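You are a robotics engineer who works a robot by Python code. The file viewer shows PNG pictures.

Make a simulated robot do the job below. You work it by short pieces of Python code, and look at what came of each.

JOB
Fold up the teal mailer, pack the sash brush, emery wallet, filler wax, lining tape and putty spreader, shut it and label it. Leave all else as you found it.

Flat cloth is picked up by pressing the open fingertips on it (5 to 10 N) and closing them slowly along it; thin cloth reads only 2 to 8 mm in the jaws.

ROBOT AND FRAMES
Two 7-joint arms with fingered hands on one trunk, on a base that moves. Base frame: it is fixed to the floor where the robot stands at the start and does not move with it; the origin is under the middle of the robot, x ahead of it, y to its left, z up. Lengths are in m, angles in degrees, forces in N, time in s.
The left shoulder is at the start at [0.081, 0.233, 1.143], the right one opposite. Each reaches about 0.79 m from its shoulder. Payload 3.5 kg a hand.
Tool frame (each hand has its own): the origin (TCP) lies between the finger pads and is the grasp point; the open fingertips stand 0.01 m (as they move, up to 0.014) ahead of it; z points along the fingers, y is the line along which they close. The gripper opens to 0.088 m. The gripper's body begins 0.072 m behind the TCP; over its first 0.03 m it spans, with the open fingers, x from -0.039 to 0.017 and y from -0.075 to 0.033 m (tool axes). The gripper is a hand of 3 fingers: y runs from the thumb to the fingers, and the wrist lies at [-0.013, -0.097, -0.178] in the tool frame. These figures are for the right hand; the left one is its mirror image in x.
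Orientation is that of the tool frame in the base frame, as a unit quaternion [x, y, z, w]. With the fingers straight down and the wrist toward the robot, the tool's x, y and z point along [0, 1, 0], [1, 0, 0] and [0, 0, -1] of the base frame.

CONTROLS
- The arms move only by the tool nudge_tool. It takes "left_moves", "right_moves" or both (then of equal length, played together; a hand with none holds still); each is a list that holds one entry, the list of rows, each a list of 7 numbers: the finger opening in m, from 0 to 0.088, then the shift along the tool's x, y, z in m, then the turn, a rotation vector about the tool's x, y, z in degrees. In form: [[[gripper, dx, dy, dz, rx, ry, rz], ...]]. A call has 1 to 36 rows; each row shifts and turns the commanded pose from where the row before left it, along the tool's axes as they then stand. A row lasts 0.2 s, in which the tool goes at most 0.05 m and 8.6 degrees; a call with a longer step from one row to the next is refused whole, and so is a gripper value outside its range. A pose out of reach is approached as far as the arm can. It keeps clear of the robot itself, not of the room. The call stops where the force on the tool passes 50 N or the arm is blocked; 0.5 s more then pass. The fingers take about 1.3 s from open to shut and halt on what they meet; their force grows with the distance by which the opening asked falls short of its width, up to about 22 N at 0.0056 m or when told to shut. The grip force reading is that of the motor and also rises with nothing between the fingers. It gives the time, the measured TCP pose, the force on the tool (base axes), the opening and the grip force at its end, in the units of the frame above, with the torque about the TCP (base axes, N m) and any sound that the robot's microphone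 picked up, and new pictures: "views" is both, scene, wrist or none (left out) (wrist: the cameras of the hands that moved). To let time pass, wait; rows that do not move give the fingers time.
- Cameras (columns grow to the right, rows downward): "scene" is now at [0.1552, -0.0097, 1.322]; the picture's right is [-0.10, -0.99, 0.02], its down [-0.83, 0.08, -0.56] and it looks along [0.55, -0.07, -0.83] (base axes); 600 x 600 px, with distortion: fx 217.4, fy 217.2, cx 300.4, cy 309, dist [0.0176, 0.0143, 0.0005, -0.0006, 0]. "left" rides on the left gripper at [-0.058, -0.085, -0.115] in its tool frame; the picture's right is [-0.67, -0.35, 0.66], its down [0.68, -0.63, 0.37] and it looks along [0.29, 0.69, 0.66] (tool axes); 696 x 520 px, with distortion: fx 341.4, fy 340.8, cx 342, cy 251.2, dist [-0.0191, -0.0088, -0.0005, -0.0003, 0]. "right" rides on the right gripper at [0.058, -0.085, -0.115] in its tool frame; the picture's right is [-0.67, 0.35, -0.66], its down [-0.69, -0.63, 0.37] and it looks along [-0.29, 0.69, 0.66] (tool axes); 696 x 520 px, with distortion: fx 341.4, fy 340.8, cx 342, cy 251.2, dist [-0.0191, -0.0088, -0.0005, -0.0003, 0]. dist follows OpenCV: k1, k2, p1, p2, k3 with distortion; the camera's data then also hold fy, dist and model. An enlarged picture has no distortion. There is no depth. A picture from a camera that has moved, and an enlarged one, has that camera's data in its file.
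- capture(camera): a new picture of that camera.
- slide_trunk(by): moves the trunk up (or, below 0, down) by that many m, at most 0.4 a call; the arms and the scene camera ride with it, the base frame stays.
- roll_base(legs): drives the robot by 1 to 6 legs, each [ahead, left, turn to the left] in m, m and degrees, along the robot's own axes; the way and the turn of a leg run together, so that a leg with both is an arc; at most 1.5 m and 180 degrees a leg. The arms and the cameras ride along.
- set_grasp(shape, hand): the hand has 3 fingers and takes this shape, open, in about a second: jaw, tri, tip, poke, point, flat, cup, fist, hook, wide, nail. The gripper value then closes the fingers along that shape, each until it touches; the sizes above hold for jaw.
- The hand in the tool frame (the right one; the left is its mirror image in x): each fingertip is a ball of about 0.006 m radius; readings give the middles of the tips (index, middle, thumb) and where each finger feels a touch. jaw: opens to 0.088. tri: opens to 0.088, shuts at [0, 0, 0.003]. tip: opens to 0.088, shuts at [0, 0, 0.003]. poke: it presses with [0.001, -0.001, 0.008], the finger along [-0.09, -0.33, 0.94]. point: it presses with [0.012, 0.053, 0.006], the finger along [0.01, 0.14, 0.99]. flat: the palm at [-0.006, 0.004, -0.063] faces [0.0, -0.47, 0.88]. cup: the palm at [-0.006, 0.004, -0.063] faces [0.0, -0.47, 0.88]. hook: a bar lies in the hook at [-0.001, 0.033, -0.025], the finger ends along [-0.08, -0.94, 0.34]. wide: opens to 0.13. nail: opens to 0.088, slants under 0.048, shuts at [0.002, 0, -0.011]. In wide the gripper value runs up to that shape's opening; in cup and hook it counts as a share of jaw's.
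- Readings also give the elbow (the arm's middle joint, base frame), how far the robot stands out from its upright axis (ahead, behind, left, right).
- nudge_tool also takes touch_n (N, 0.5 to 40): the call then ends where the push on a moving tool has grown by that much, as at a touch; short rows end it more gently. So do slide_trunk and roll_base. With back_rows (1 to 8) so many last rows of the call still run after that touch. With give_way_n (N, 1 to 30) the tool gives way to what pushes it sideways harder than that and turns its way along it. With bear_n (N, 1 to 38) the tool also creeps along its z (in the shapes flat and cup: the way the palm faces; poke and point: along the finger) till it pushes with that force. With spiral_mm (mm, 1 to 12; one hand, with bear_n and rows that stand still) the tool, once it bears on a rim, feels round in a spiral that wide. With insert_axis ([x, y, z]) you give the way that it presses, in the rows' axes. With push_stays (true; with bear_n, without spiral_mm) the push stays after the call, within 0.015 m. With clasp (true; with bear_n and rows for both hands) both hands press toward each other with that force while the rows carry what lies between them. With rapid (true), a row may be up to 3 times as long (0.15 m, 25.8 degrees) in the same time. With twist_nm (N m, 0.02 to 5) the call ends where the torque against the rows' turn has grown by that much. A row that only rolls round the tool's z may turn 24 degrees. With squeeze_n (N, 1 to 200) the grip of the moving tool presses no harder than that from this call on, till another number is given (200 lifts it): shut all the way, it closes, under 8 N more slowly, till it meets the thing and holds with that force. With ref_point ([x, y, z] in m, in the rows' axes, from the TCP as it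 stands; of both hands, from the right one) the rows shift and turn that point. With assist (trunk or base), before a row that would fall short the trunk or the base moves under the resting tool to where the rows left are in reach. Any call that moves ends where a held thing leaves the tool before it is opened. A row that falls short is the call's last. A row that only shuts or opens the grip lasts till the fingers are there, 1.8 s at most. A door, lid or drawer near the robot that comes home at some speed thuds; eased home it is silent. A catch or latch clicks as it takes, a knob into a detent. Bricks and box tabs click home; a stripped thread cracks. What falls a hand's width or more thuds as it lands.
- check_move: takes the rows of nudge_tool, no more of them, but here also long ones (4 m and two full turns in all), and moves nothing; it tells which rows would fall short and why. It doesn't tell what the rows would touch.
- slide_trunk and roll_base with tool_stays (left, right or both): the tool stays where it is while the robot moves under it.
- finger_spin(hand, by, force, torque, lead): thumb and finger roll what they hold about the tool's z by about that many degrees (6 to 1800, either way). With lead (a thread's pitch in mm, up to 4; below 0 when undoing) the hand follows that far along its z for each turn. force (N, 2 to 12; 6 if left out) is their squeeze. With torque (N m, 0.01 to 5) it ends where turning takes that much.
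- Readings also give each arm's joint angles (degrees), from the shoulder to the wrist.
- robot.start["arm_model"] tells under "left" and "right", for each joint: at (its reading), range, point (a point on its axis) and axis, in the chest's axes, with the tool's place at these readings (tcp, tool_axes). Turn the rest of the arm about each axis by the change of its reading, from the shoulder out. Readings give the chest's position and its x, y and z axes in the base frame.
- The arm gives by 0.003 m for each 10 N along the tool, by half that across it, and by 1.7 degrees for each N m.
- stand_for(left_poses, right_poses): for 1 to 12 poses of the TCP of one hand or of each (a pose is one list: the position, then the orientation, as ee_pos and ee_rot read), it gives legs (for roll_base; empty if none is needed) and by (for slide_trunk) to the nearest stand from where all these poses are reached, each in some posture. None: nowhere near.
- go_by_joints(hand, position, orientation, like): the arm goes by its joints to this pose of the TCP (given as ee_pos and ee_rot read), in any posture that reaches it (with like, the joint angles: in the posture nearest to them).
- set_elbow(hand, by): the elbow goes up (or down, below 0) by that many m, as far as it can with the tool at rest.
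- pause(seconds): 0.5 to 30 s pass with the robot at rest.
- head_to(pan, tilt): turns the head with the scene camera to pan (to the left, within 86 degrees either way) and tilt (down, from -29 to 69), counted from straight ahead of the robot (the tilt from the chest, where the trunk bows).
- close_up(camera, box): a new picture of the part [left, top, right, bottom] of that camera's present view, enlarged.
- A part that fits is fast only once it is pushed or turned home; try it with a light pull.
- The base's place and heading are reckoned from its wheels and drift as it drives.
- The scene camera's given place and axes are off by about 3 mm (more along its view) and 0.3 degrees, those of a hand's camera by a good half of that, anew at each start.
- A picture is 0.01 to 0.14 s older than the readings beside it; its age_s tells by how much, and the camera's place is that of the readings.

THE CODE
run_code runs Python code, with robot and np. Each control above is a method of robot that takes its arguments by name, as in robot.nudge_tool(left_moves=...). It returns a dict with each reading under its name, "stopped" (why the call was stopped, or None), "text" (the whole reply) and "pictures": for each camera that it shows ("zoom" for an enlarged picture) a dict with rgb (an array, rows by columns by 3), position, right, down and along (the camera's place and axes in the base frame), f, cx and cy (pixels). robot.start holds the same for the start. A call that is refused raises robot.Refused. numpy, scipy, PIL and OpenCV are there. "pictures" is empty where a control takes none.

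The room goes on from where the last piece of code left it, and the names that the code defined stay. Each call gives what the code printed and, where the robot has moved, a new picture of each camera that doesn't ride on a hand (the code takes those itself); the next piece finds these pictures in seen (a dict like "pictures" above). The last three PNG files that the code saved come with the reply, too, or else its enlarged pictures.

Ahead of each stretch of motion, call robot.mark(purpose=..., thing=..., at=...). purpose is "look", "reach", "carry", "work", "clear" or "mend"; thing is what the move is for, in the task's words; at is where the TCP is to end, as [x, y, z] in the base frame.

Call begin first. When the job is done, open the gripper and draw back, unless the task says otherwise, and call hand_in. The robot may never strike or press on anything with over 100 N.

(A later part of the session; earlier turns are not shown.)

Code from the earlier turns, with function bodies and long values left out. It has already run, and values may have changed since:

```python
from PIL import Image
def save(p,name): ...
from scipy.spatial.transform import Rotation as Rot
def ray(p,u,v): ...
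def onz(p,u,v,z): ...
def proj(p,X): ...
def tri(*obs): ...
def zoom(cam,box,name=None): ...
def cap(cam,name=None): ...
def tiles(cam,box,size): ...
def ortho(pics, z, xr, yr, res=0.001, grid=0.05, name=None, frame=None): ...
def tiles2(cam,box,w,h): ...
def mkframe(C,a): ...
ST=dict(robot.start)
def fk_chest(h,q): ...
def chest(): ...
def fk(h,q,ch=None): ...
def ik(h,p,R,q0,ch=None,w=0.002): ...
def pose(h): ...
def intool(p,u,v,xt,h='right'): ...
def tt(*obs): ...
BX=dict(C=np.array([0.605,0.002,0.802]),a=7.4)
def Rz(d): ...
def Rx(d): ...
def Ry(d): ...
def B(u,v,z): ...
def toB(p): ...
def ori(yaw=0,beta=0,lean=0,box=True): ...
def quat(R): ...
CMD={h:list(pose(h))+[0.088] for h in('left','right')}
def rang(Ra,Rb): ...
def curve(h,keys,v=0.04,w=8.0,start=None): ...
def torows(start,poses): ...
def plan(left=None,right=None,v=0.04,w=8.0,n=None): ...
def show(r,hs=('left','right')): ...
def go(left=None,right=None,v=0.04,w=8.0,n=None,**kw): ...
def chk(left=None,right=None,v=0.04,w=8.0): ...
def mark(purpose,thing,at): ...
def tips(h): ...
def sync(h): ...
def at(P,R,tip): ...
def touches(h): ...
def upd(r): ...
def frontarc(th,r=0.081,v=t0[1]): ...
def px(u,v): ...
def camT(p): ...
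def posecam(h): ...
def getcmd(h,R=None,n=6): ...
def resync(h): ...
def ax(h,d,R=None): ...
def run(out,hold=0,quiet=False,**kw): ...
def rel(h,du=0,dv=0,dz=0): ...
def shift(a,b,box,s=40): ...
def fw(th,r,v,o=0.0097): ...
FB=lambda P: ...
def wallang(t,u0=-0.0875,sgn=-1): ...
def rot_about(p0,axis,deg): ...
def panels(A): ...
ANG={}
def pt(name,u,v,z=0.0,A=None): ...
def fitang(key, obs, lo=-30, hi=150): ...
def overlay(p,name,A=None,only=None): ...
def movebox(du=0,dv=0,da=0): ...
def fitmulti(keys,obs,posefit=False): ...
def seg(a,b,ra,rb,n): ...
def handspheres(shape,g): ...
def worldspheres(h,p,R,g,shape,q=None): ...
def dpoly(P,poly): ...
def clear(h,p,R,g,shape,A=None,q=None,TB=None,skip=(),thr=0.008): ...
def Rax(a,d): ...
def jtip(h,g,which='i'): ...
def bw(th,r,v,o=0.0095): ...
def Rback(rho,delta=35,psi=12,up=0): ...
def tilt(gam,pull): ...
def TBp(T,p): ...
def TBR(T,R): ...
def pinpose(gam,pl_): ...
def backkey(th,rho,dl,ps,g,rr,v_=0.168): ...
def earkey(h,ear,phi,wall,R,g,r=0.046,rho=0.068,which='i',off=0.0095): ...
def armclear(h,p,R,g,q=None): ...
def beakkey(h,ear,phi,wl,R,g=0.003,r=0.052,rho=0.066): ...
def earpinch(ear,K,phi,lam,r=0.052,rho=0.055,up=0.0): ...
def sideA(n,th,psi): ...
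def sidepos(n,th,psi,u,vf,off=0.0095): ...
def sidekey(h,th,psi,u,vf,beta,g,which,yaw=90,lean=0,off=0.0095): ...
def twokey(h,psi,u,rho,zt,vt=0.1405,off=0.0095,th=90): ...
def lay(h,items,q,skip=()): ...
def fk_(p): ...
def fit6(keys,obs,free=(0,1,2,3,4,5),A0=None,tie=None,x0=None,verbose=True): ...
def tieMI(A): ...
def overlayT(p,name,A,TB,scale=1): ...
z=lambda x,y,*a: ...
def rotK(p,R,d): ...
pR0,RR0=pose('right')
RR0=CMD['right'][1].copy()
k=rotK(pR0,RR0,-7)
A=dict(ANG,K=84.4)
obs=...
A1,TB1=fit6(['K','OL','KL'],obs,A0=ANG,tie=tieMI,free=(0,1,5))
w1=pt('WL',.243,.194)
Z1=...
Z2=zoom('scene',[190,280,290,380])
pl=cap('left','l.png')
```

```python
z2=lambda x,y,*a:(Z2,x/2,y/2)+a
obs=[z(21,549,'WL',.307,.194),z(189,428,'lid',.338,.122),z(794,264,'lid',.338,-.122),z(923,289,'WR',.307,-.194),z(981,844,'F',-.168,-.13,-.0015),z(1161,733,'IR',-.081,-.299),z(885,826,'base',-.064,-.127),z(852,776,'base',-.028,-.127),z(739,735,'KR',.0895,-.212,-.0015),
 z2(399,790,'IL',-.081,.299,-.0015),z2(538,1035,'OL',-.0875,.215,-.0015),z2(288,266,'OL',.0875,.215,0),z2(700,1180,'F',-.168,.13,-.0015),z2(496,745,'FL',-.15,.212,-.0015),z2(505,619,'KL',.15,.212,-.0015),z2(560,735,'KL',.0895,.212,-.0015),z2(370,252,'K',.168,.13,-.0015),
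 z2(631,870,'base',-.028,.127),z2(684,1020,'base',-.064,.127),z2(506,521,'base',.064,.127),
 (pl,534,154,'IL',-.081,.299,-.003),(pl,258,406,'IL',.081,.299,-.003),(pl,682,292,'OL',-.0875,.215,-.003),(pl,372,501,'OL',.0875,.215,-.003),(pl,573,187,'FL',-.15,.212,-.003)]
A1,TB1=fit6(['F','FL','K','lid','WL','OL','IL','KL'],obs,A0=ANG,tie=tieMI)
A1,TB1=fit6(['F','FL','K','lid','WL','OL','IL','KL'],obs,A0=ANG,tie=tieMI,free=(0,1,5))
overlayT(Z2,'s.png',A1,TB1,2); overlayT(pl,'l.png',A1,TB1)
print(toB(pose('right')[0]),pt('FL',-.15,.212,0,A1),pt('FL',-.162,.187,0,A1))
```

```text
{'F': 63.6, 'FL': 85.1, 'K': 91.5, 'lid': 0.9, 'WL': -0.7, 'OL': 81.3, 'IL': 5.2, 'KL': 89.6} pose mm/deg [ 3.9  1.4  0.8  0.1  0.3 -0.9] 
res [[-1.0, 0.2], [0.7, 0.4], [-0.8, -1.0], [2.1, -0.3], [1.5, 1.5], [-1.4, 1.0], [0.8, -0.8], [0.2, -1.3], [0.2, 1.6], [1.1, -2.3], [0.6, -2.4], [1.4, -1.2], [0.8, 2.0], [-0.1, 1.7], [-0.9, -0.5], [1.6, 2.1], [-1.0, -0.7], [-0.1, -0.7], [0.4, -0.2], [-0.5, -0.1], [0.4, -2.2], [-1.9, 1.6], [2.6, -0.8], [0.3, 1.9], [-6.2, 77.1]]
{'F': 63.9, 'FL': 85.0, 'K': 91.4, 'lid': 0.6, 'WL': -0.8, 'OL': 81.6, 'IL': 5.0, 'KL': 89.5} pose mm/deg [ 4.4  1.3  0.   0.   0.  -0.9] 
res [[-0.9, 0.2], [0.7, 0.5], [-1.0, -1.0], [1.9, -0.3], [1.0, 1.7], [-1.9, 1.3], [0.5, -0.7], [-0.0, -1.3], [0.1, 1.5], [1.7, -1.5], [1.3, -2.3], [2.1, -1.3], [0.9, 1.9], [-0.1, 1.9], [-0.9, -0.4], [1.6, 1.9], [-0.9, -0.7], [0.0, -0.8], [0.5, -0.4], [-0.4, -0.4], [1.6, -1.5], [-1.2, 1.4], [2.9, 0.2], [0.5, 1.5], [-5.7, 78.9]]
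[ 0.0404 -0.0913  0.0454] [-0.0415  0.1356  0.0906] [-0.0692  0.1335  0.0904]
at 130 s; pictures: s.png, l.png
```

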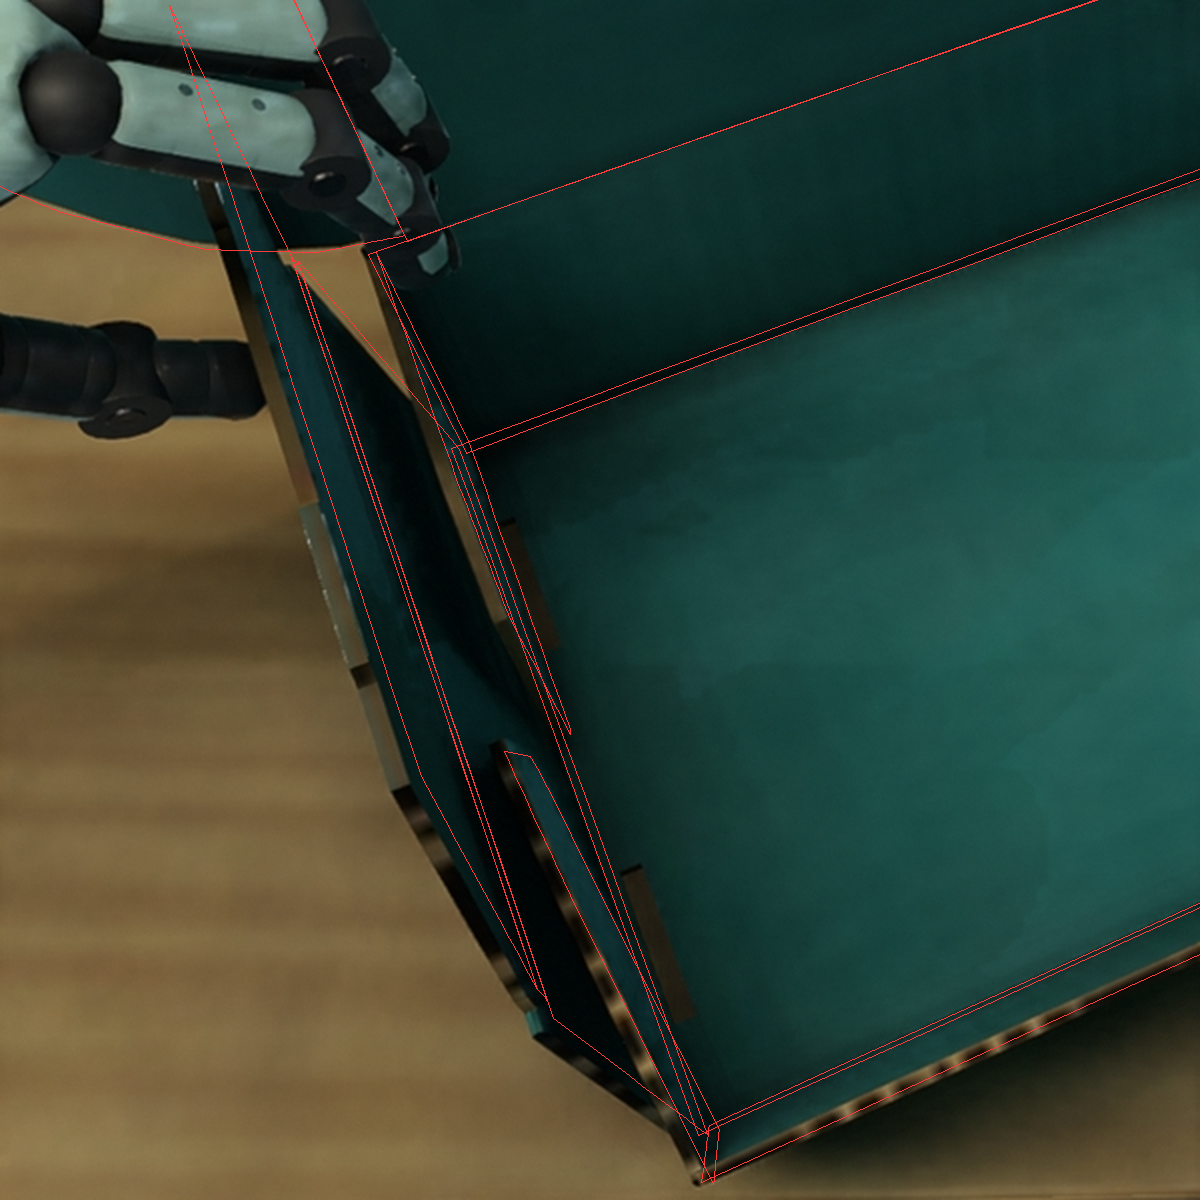

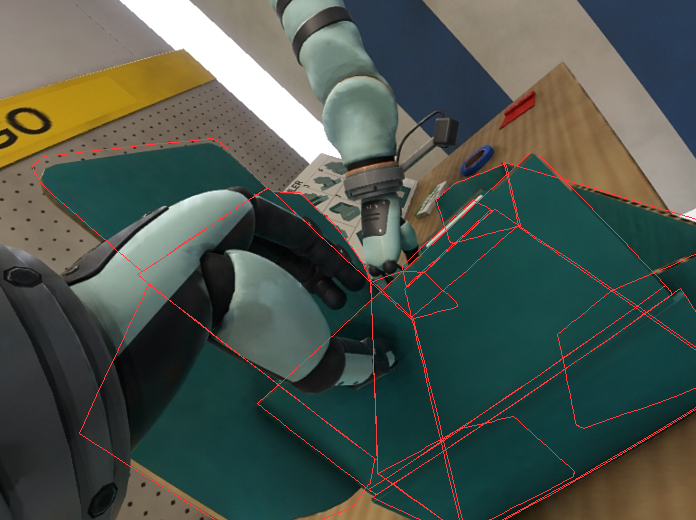

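```python
ANG.update({k:float(v) for k,v in A1.items()}); movebox(TB1[0,3],TB1[1,3],np.degrees(np.arctan2(TB1[1,0],TB1[0,0])))
resync('right')
mark('work','teal mailer: hold it down',pose('right')[0])
r=go(right=[(None,None,None)],n=2,bear_n=18,insert_axis=ax('right',[0,0,-1]),push_stays=True)
ROLL1=[sidekey('left',90,psi,u,vf,b,g,'t') for psi,u,vf,b,g in[(6,.015,.283,32,.028),(24,.013,.284,32,.026),(45,.010,.285,32,.02),(62,.008,.28,30,.01)]]
mark('work','teal mailer: roll the left inner wall',ROLL1[-1][0][0])
r=go(left=[k for k,A in ROLL1],v=0.018)
print(touches('left'),r['right_wrist_force'])
ANG.update(ROLL1[-1][1])
Z2=zoom('scene',[190,260,310,380]); overlayT(Z2,'s.png',ANG,np.eye(4),2); pl=cap('left'); overlayT(pl,'l.png',ANG,np.eye(4))
```

```text
box {'C': array([ 0.5928, -0.005 ,  0.803 ]), 'a': np.float64(20.25985736095477)}
  right err mm [ 0.3  1.3 -1.2] cmd-target [ 0.1 -0.4 -5.2] deg 0.54
t 130.8 stopped: None
  right pos [0.6604, -0.0762, 0.8456] box [ 0.0388 -0.0902  0.0426] F [-2.4 -0.3 14.4] gap 0.0 gf 22.0 q [128.2, 32.2, -145.6, 107.7, -7.9, -17.2, 121.7] elb [0.4936, -0.2431, 1.2775]
  > left_mean force: [-0.14, 0.54, -0.11]
  > left_touch: [-, -, [-0.0002, -0.0162, 0.0056]]
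  > right_mean force: [-0.82, -1.06, 10.78]
  > right_still pressing with: 18
  > right_touch: [[0.005, -0.0015, 0.0037], [-0.0132, -0.0017, 0.0028], [-0.003, -0.0046, 0.0019]]
  > right joints allow a turn about the tool's z of: [90.0, -170.0]
  left err mm [-1.   0.7 -1.1] cmd-target [-0.7  0.3 -0.9] deg 0.4
t 132.4 stopped: None
  left pos [0.574, 0.0661, 0.93] box [0.007  0.0732 0.127 ] F [0.6 1.8 2.7] gap 0.0181 gf 12.3 q [48.1, 65.8, -46.8, 125.7, 90.5, -30.2, -4.4] elb [0.3771, 0.4785, 1.0358]
  > left_touch: [-, -, [-0.0032, -0.0074, 0.0072]]
  > right_still pressing with: 18
  > right_touch: [[0.0043, -0.0023, 0.0035], [-0.0127, -0.0018, 0.0034], [-0.0039, -0.0055, 0.0022]]
  > left joints allow a turn about the tool's z of: [0.0, 0.0]
[None, None, array([0.0038, 0.0761, 0.1171])] [0.2, -3.0, 16.7]
at 133 s; pictures: scene, s.png, l.png
```

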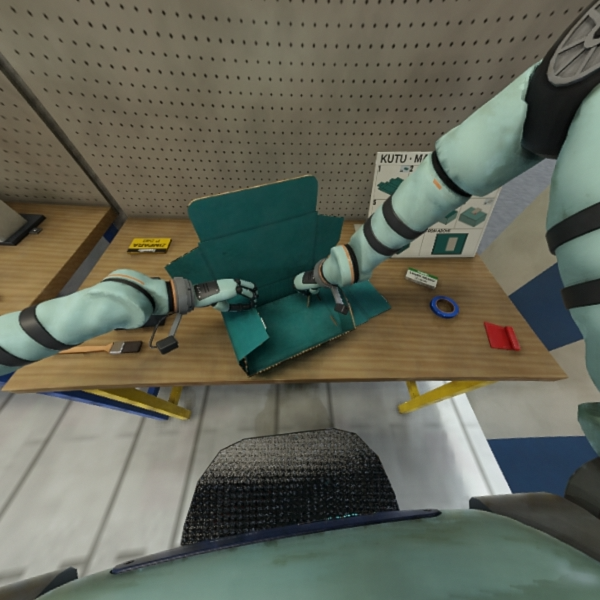

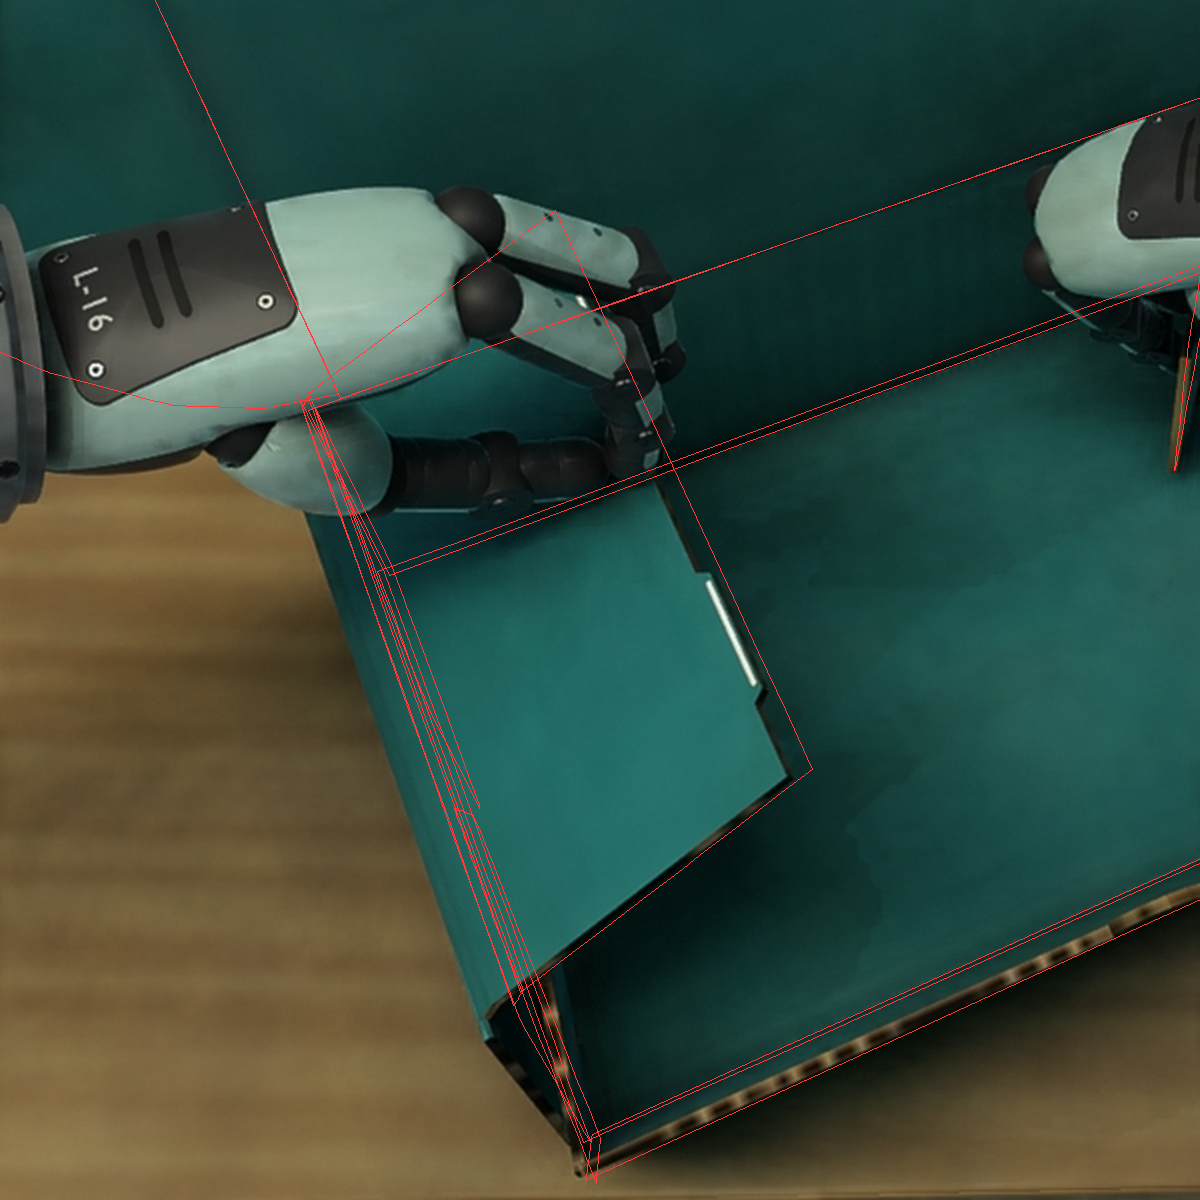

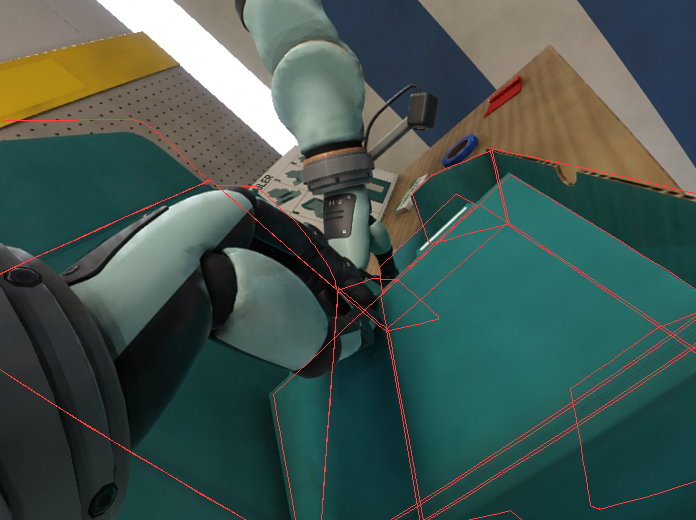

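```python
obs=[z2(790,777,'IL',-.081,.299,-.003),z2(484,1040,'OL',-.0875,.215,-.003),z2(490,1016,'IL',-.084,.221,-.003),z2(581,1172,'F',-.168,.13,-.0015),z2(1176,470,'KR',.0895,-.212,-.0015),z2(696,573,'IL',-.026,.299,-.003),(pl,510,174,'IL',-.081,.299,-.003),(pl,270,395,'IL',.081,.299,-.003),(pl,492,149,'F',-.168,-.13,-.0015)]
A1,TB1=fit6(['OL','IL','F'],obs,A0=dict(ANG,OL=87),tie=tieMI,free=(0,1,5))
print(tips('left'))
TH=86.5
H=[sidekey('left',TH,65,.006,.259,28,.018,'t'),sidekey('left',TH,71,.004,.281,18,.022,'f'),sidekey('left',TH,75,.002,.283,15,.05,'f'),sidekey('left',TH,81,.001,.283,15,.086,'f')]
o=plan(left=[k for k,A in H],n=10)['left']
for i,k in enumerate(o):
    # psi at which the panel just touches the hand
    for psi in np.arange(55,100,0.5):
        c=[x for x in clear('left',*k,'jaw',sideA('L',TH,psi),thr=0.0) if x[2] in('IL','ML','OL')]
        if not c: break
    print(i,np.round(toB(k[0]),3),round(k[2],3),psi,clear('left',*k,'jaw',sideA('L',TH,psi),thr=0.006))
```

```text
{'OL': 87.7, 'IL': 32.7, 'F': 65.8} pose mm/deg [-0.9  0.6  0.   0.   0.  -0.1] 
res [[-0.1, 0.2], [0.4, -1.0], [0.5, -3.2], [-0.2, 1.6], [0.7, 3.1], [-0.5, -1.7], [2.4, -0.5], [0.1, 2.3], [-2.2, -1.0]]
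[[0.5727 0.0568 0.9342]
 [0.5862 0.0588 0.9343]
 [0.5719 0.0717 0.928 ]]
0 [0.006 0.093 0.12 ] 0.018 67.0 [(0.0, 'mtip', 'IL'), (1.0, 'itip', 'IL'), (1.2, 'ttip', 'IL')]
1 [0.004 0.097 0.116] 0.02 69.5 [(0.5, 'mtip', 'IL'), (1.5, 'itip', 'IL'), (2.9, 'ttip', 'IL')]
2 [0.002 0.1   0.114] 0.022 71.5 [(0.2, 'mtip', 'IL'), (1.3, 'itip', 'IL'), (4.3, 'ttip', 'IL')]
3 [0.001 0.103 0.112] 0.031 73.0 [(0.4, 'mtip', 'IL'), (1.4, 'itip', 'IL'), (4.8, 'ttip', 'IL')]
4 [0.001 0.106 0.11 ] 0.04 74.0 [(0.1, 'mtip', 'IL'), (1.2, 'itip', 'IL'), (5.1, 'ttip', 'IL')]
5 [0.    0.109 0.108] 0.049 75.5 [(0.2, 'mtip', 'IL'), (1.3, 'itip', 'IL'), (5.2, 'ttip', 'IL'), (5.6, 'ttip', 'ML')]
6 [-0.     0.112  0.106] 0.058 77.0 [(0.4, 'mtip', 'IL'), (1.5, 'itip', 'IL')]
7 [-0.001  0.115  0.103] 0.068 78.5 [(0.5, 'mtip', 'IL'), (1.5, 'itip', 'IL')]
8 [-0.001  0.119  0.1  ] 0.077 80.0 [(0.4, 'mtip', 'IL'), (1.4, 'itip', 'IL')]
9 [-0.001  0.123  0.097] 0.086 81.5 [(0.1, 'mtip', 'IL'), (1.0, 'itip', 'IL')]
at 133 s; pictures: none, as the robot has not moved
```

```python
movebox(-0.0009,0.0006,-0.1); TH=87
H=[sidekey('left',TH,65,.006,.267,29,.018,'t'),sidekey('left',TH,70,.004,.283,20,.02,'f'),sidekey('left',TH,75,.002,.283,15,.05,'f'),sidekey('left',TH,81,.001,.283,15,.086,'f')]
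R2=[twokey('left',psi,0,rho,zt,vt,th=TH) for psi,rho,zt,vt in[(92,.062,.056,.156),(105,.061,.052,.1465)]]
mark('work','teal mailer: roll the left inner wall',R2[-1][0][0])
o=plan(left=[k for k,A in H],n=10)['left']; c0=CMD['left']; CMD['left']=list(o[-1]); o+=plan(left=[k for k,A in R2],n=4)['left']; CMD['left']=c0
r=run({'left':o})
print(touches('left'),r['right_wrist_force'])
ANG.update(R2[-1][1])
Z2=zoom('scene',[190,260,310,380]); overlayT(Z2,'s.png',ANG,np.eye(4),2); pl=cap('left'); overlayT(pl,'l.png',ANG,np.eye(4))
```

```text
box {'C': array([ 0.5917, -0.0048,  0.803 ]), 'a': np.float64(20.159857360954767)}
  left err mm [-0.7  1.   6.8] cmd-target [0.7 0.2 0.7] deg 0.56
t 135.8 stopped: None
  left pos [0.5513, 0.0976, 0.8786] box [-0.0027  0.11    0.0756] F [-0.6  5.2 11.3] gap 0.0683 gf 20.6 q [45.3, 69.2, -50.7, 127.0, 87.0, -33.8, -2.6] elb [0.3618, 0.4918, 1.0385]
  > left_touch: [[-0.0061, 0.0378, 0.0084], [0.0106, 0.0421, 0.0099], [0.0, -0.0255, 0.0048]]
  > right_still pressing with: 18
  > right_touch: [[0.0057, -0.0024, 0.0034], [-0.0091, -0.0037, 0.0002], [-0.0037, -0.0052, 0.0021]]
  > left joints allow a turn about the tool's z of: [250.0, 0.0]
[array([-0.0087,  0.0717,  0.0812]), array([0.008 , 0.0672, 0.0813]), array([-0.0027,  0.1321,  0.062 ])] [1.6, -3.3, 17.4]
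at 136 s; pictures: scene, s.png, l.png
```

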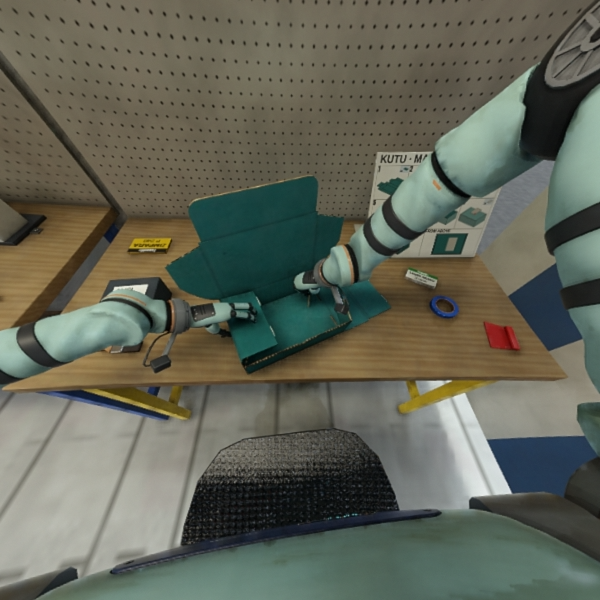

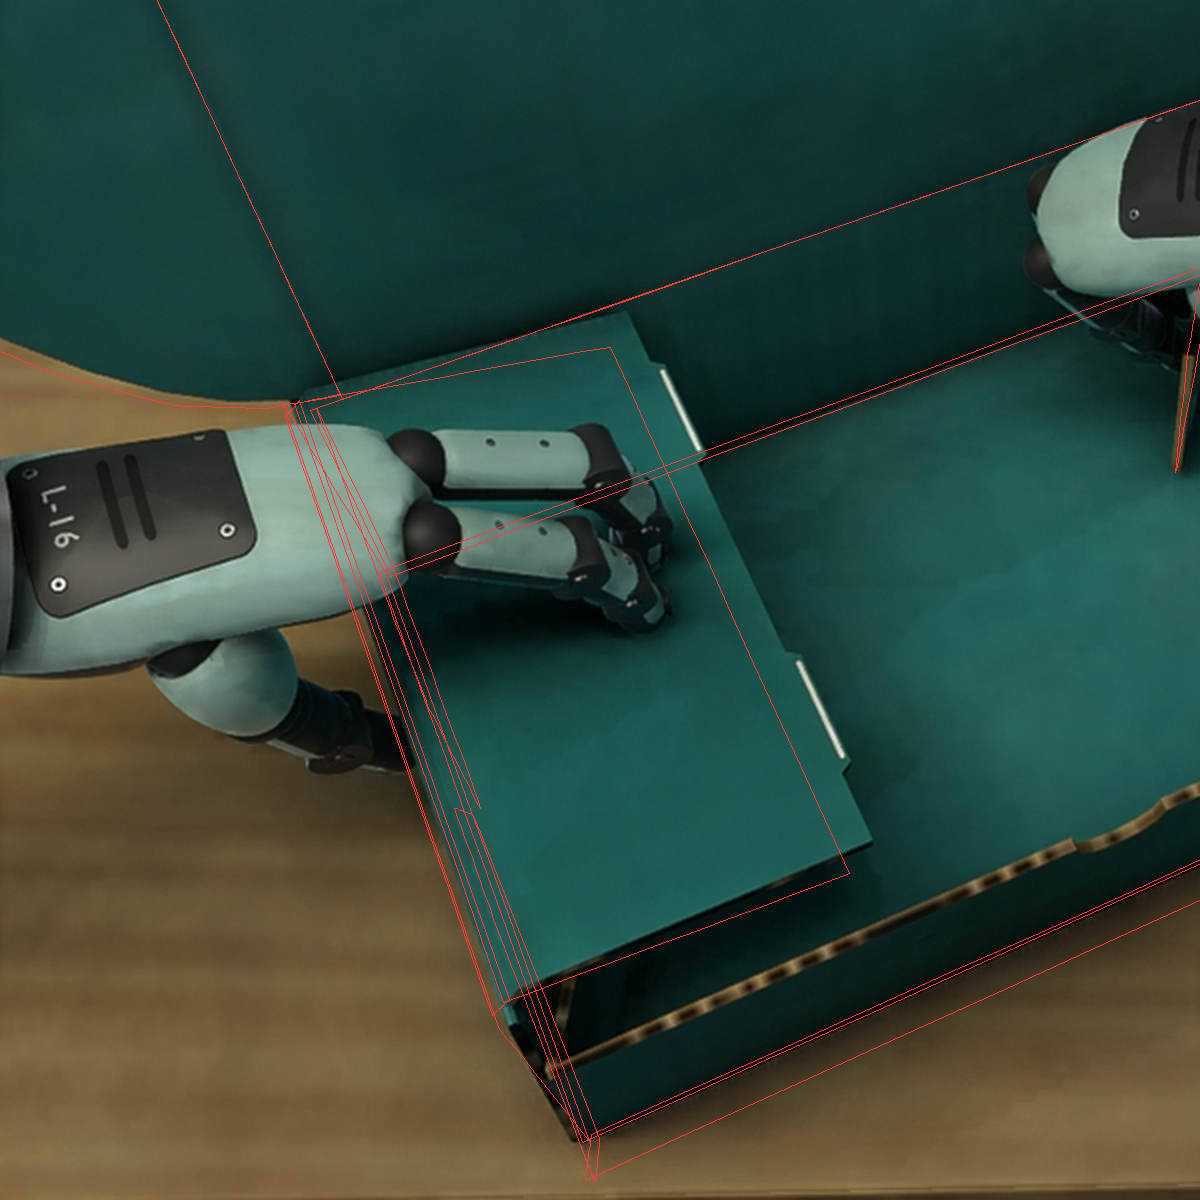

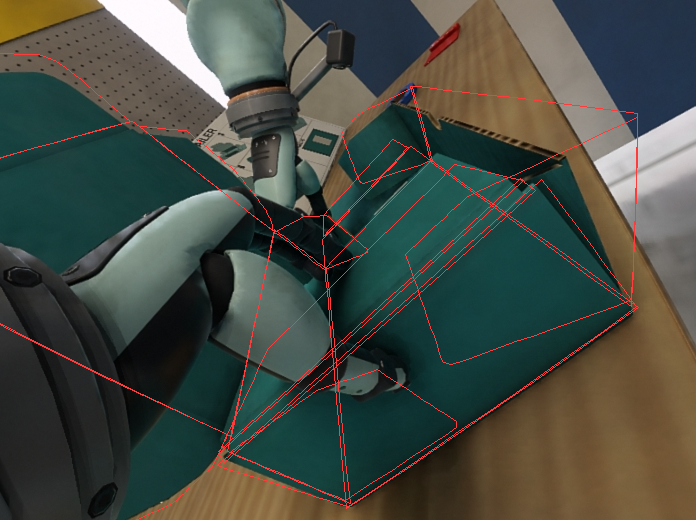

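```python
Z3=zoom('scene',[230,325,290,385]); Image.fromarray(Z3['rgb']).resize((1200,1200),Image.LANCZOS).save('s.png')
im=np.clip((Z3['rgb']/255.0)**0.5*255,0,255).astype(np.uint8); Image.fromarray(im).resize((1200,1200),Image.LANCZOS).save('s.png')
Z4=zoom('left',[420,90,660,330],'l.png'); pr=cap('right','r.png')
```

```text
at 136 s; pictures: s.png, l.png, r.png
```

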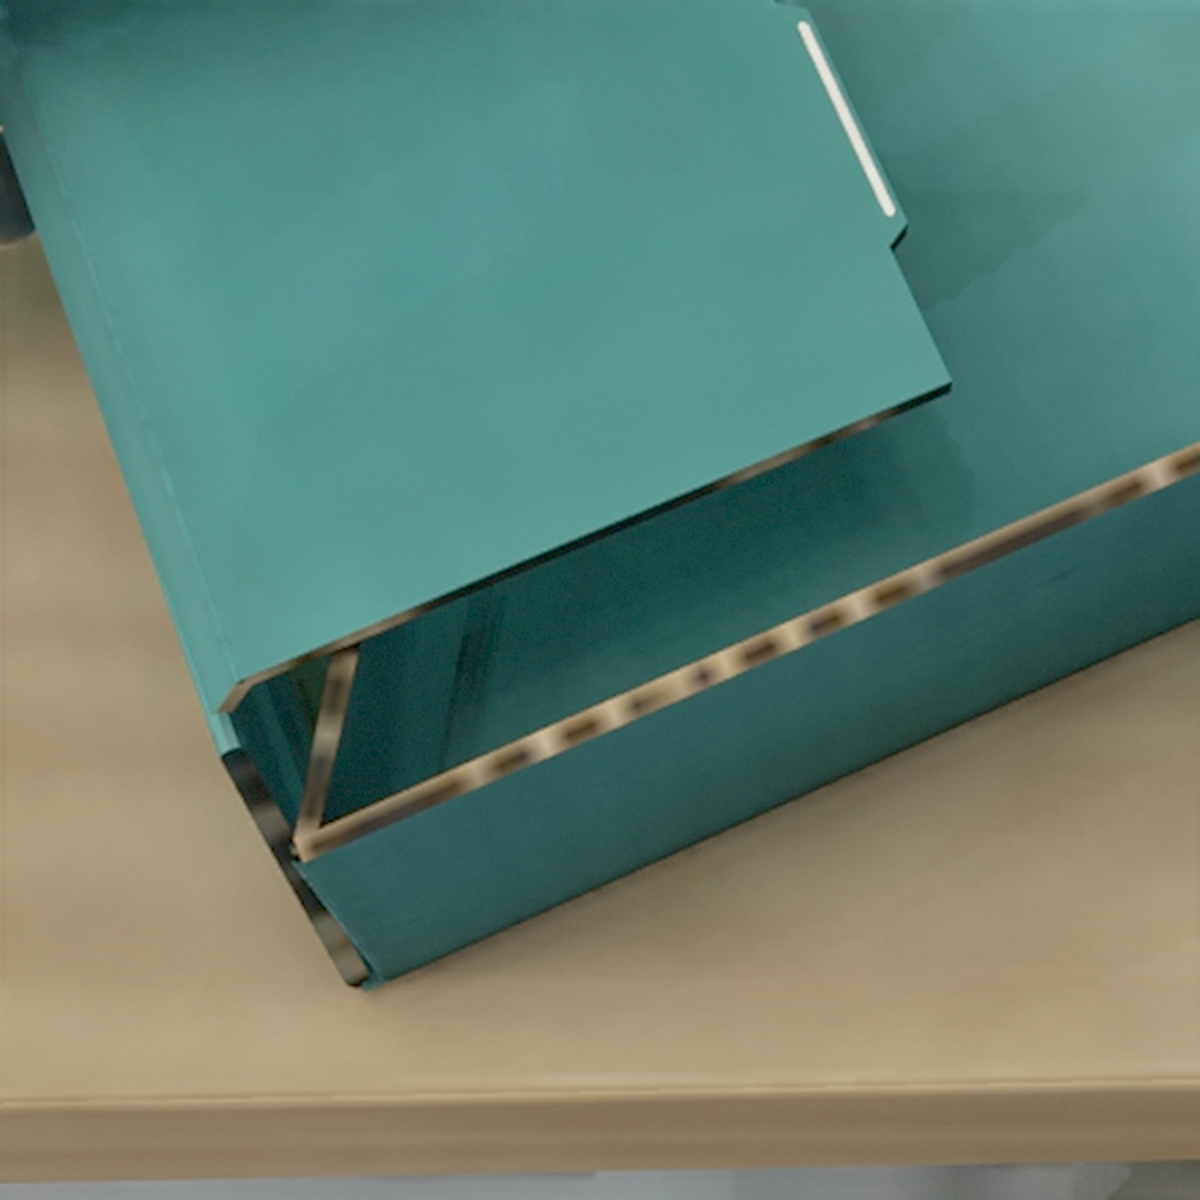

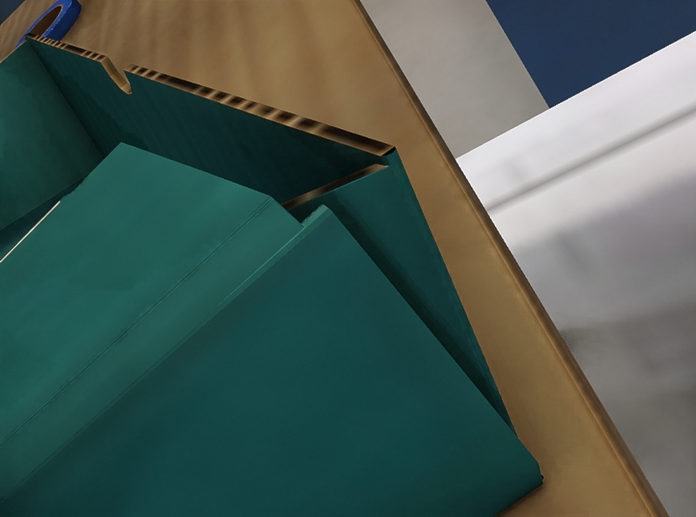

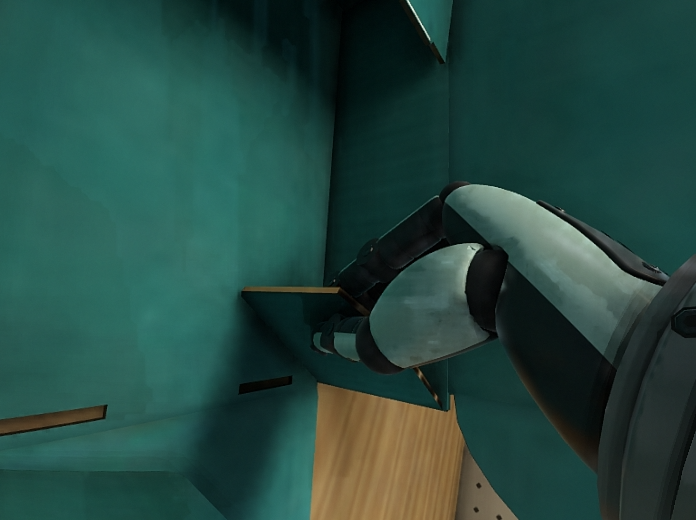

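```python
z3=lambda x,y,*a:(Z3,x/2,y/2)+a
obs=[z3(950,382,'IL',-.081,.299,-.003),z3(240,682,'IL',-.084,.221,-.003),z3(222,755,'OL',-.0875,.215,-.003),z3(302,851,'F',-.168,.13,-.0015),z3(348,652,'FL',-.1645,.152,-.0015),z3(1200,617,'F',-.0875,.035,-.003),
 z2(626,312,'IL',.081,.299,-.003),z2(1176,470,'KR',.0895,-.212,-.0015),(Z4,122,143,'IL',-.081,.299,-.003),(Z4,395,148,'F',-.168,.13,-.003),(Z4,326,205,'OL',-.0875,.215,-.003),(Z4,543,479,'base',-.0875,.1325,-.003),(Z4,28,36,'F',-.168,-.13,-.0015),(pl,348,506,'base',.0875,.1325,-.003)]
A1,TB1=fit6(['OL','ML','IL','F','FL'],obs,A0=dict(ANG,OL=90,F=80,FL=125),free=(0,1,5))
overlayT(Z3,'s.png',A1,TB1,2)
print(toB(pose('right')[0]), np.degrees(Rot.from_matrix(ori(0,0).T@pose('right')[1]).as_rotvec()))
Rr=pose('right')[1]; print((Rz(BX['a']).T@Rr).round(2))
```

```text
{'OL': 88.6, 'ML': 56.5, 'IL': 42.1, 'F': 80.3, 'FL': 118.4} pose mm/deg [ 1.9 -1.9  0.   0.   0.   0.1] 
res [[-0.6, -0.6], [1.0, -2.2], [-1.6, -2.1], [1.1, -1.4], [0.1, -2.4], [-7.6, 3.1], [-0.5, -0.0], [1.7, 0.5], [0.3, 0.1], [0.9, -3.0], [0.4, -0.4], [0.2, -1.2], [-2.6, -2.8], [0.2, 1.4]]
[ 0.0411 -0.0903  0.0427] [ -4.2121 -20.9931 -49.8519]
[[-0.73  0.65  0.21]
 [ 0.59  0.76 -0.28]
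 [-0.34 -0.08 -0.94]]
at 136 s; pictures: s.png
```

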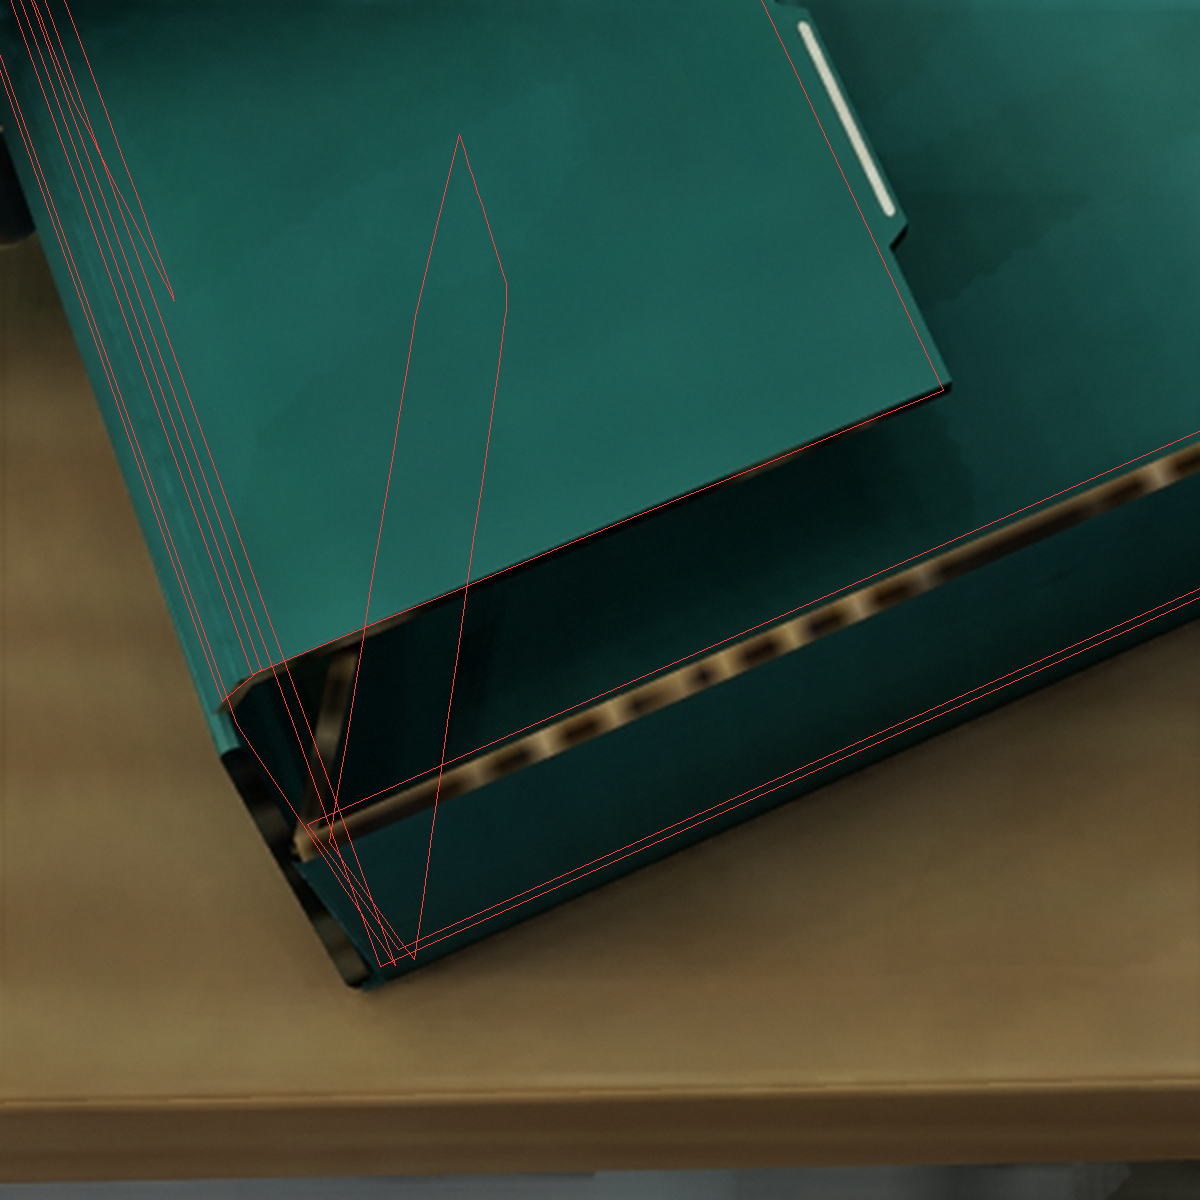

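```python
ANG.update({k:float(v) for k,v in A1.items()}); movebox(0.0008,-0.0008,0)
resync('right')
Rp=ori(62,22)
def touchu(Rp,v,z,F):
    for u in np.arange(-0.14,-0.08,0.0005):
        c=[x for x in clear('right',B(u,v,z),Rp,0.0,'jaw',dict(ANG,F=F),thr=0.0) if x[2]=='F']
        if c: return u,c
print(touchu(Rp,0.035,0.068,80),touchu(Rp,0.035,0.068,89))
u80=touchu(Rp,0.035,0.068,80)[0]; u89=touchu(Rp,0.035,0.068,89)[0]
p0,R0=pose('right'); R0=CMD['right'][1]
KR_=[(p0,R0,0.012),(p0+[0,0,0.008],R0,0.028),(B(0.032,-0.086,0.105),R0,0.028),(B(-0.05,-0.02,0.122),ori(58,14,5),0.01),(B(u80-0.012,0.028,0.108),Rp,0.0),(B(u80-0.008,0.035,0.069),Rp,0.0)]
o=plan(right=KR_,v=0.035)['right']
A2=dict(ANG,K=83,KR=85)
for k in o: print(np.round(toB(k[0]),3),round(k[2],3),clear('right',*k,'jaw',A2,thr=0.008,skip=('KR',)),armclear('right',*k))
chk(right=KR_+[(B(u89,0.035,0.068),Rp,0.0)])
```

```text
box {'C': array([ 0.5927, -0.0052,  0.803 ]), 'a': np.float64(20.159857360954767)}
(np.float64(-0.124), [(-0.0, 'mmid', 'F')]) (np.float64(-0.11199999999999999), [(-0.2, 'mmid', 'F')])
[ 0.04  -0.09   0.044] 0.015 [] (0.109, 'palm', 'mtip')
[ 0.04  -0.089  0.053] 0.028 [] (0.111, 'iprox', 'mtip')
[ 0.036 -0.088  0.092] 0.028 [] (0.118, 'iprox', 'mmid')
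[ 0.027 -0.083  0.109] 0.026 [] (0.119, 'imid', 'mmid')
[ 0.012 -0.071  0.115] 0.022 [] (0.111, 'imid', 'mmid')
[-0.008 -0.053  0.119] 0.018 [] (0.098, 'imid', 'mmid')
[-0.031 -0.034  0.121] 0.013 [] (0.085, 'imid', 'imid')
[-0.055 -0.017  0.122] 0.009 [] (0.08, 'imid', 'imid')
[-0.091  0.002  0.12 ] 0.006 [] (0.085, 'mmid', 'imid')
[-0.125  0.02   0.114] 0.003 [] (0.102, 'mmid', 'imid')
[-0.136  0.029  0.105] 0.0 [] (0.107, 'mmid', 'imid')
[-0.132  0.035  0.069] 0.0 [] (0.097, 'mmid', 'imid')
12 rows: every row is in reach
right fingertips at the last pose, as now bent (base frame): [[0.471, -0.009, 0.868], [0.485, -0.011, 0.87], [0.478, -0.019, 0.866]]
at 136 s; pictures: scene
```

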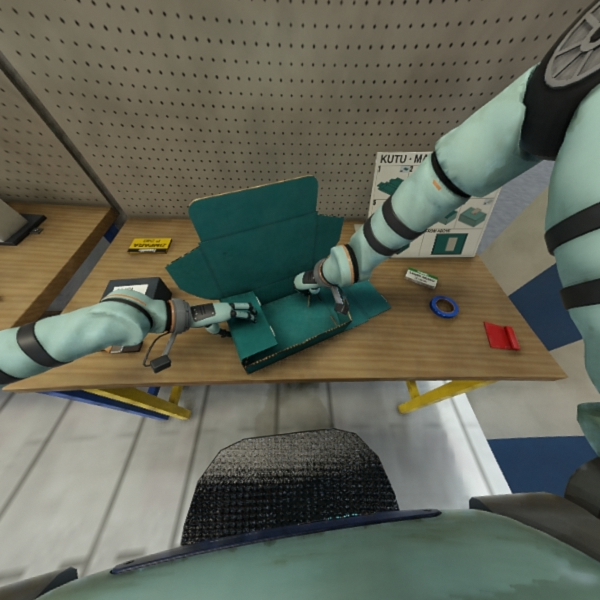

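```python
mark('mend','teal mailer: front ear caught under the inner wall; push the front wall upright',KR_[-1][0])
o=plan(right=KR_[1:],v=0.035)['right']
o=[(p0+[0,0,-0.002],R0,0.014),(p0+[0,0,0.001],R0,0.028)]+o
r=run({'right':o})
print(r['left_wrist_force'],touches('left'),toB(pose('left')[0]))
Z2=zoom('scene',[190,240,400,390]); save(Z2,'s.png'); pl=cap('left','l.png'); pr=cap('right','r.png')
```

```text
right err mm [ 163.4 -120.2   32.6] cmd-target [ 162.2 -120.4   32.8] deg 34.81
t 137.8 stopped: stopped in row 7 (left hand): the held thing left the tool; the commanded pose is now the measured one
  right pos [0.6516, -0.0744, 0.9046] box [ 0.0314 -0.0852  0.1016] F [0.6 0.7 0.5] gap 0.0189 gf 17.1 q [136.9, 37.7, -144.9, 112.7, -6.6, -10.0, 118.8] elb [0.4671, -0.2629, 1.3242]
  > left_touch: [[-0.005, 0.037, 0.0077], [0.01, 0.0413, 0.0102], -]
  > right joints allow a turn about the tool's z of: [90.0, -160.0]
  > stopped in row 7 (left hand): the held thing left the tool; the commanded pose is now the measured one
[-0.4, -0.7, 2.9] [array([-0.0072,  0.0716,  0.08  ]), array([0.0078, 0.0667, 0.0792]), None] [-0.0022  0.1088  0.0736]
at 138 s; pictures: scene, s.png, l.png, r.png
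```

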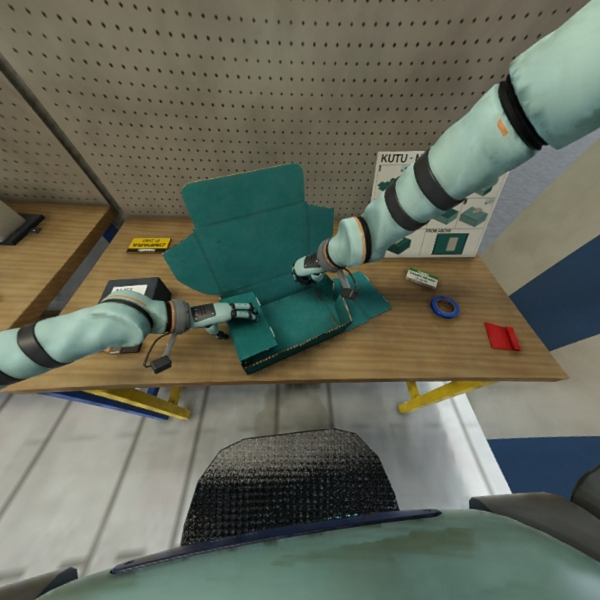

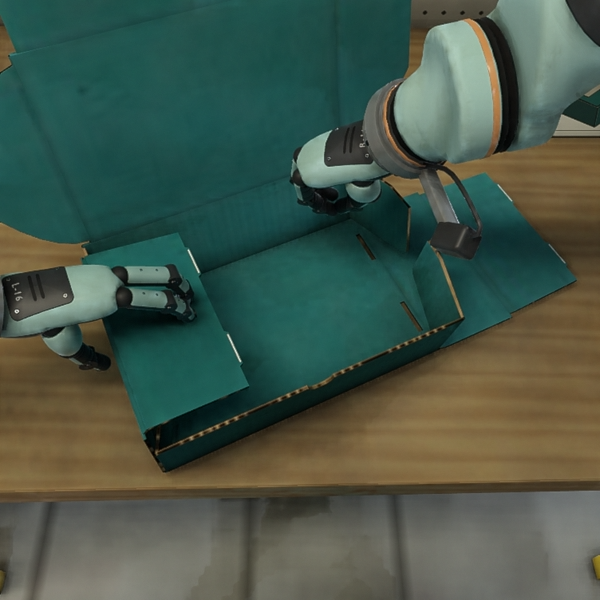

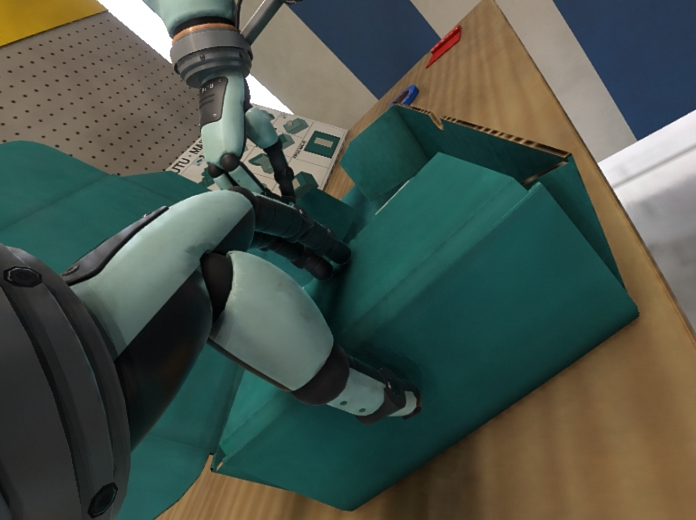

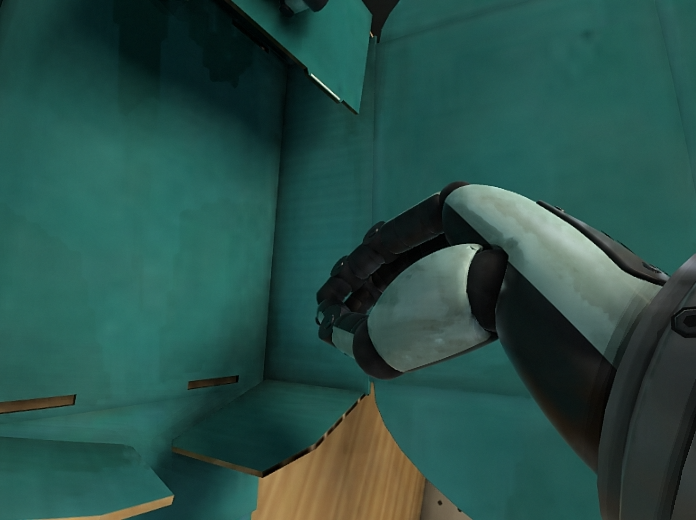

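```python
print(ST['left_finger_gap'],ST['left_fingertips'],ST['right_finger_gap'],CMD['left'][2],CMD['right'][2])
print(np.round(toB(getcmd('left')),4),np.round(toB(CMD['left'][0]),4),rang(CMD['left'][1],pose('left')[1]))
Z2=zoom('scene',[200,240,400,390]); print(Z2['rgb'].shape); Image.fromarray(Z2['rgb']).resize((Z2['rgb'].shape[1]*2,Z2['rgb'].shape[0]*2),Image.LANCZOS).save('s.png')
Z3=zoom('scene',[230,325,290,385]); im=np.clip((Z3['rgb']/255.0)**0.5*255,0,255).astype(np.uint8); Image.fromarray(im).save('r.png'); pl=cap('left','l.png'); pr=cap('right')
```

```text
0.0673 [[-0.0057, 0.0396, 0.0025], [0.0091, 0.0413, 0.0029], [-0.0009, -0.0398, 0.0027]] 0.0189 0.06706956846059922 0.0
[-0.0019  0.1094  0.0734] [-0.0021  0.11    0.0694] 1.2477160247885364
(600, 600, 3)
at 138 s; pictures: scene, s.png, r.png, l.png
```

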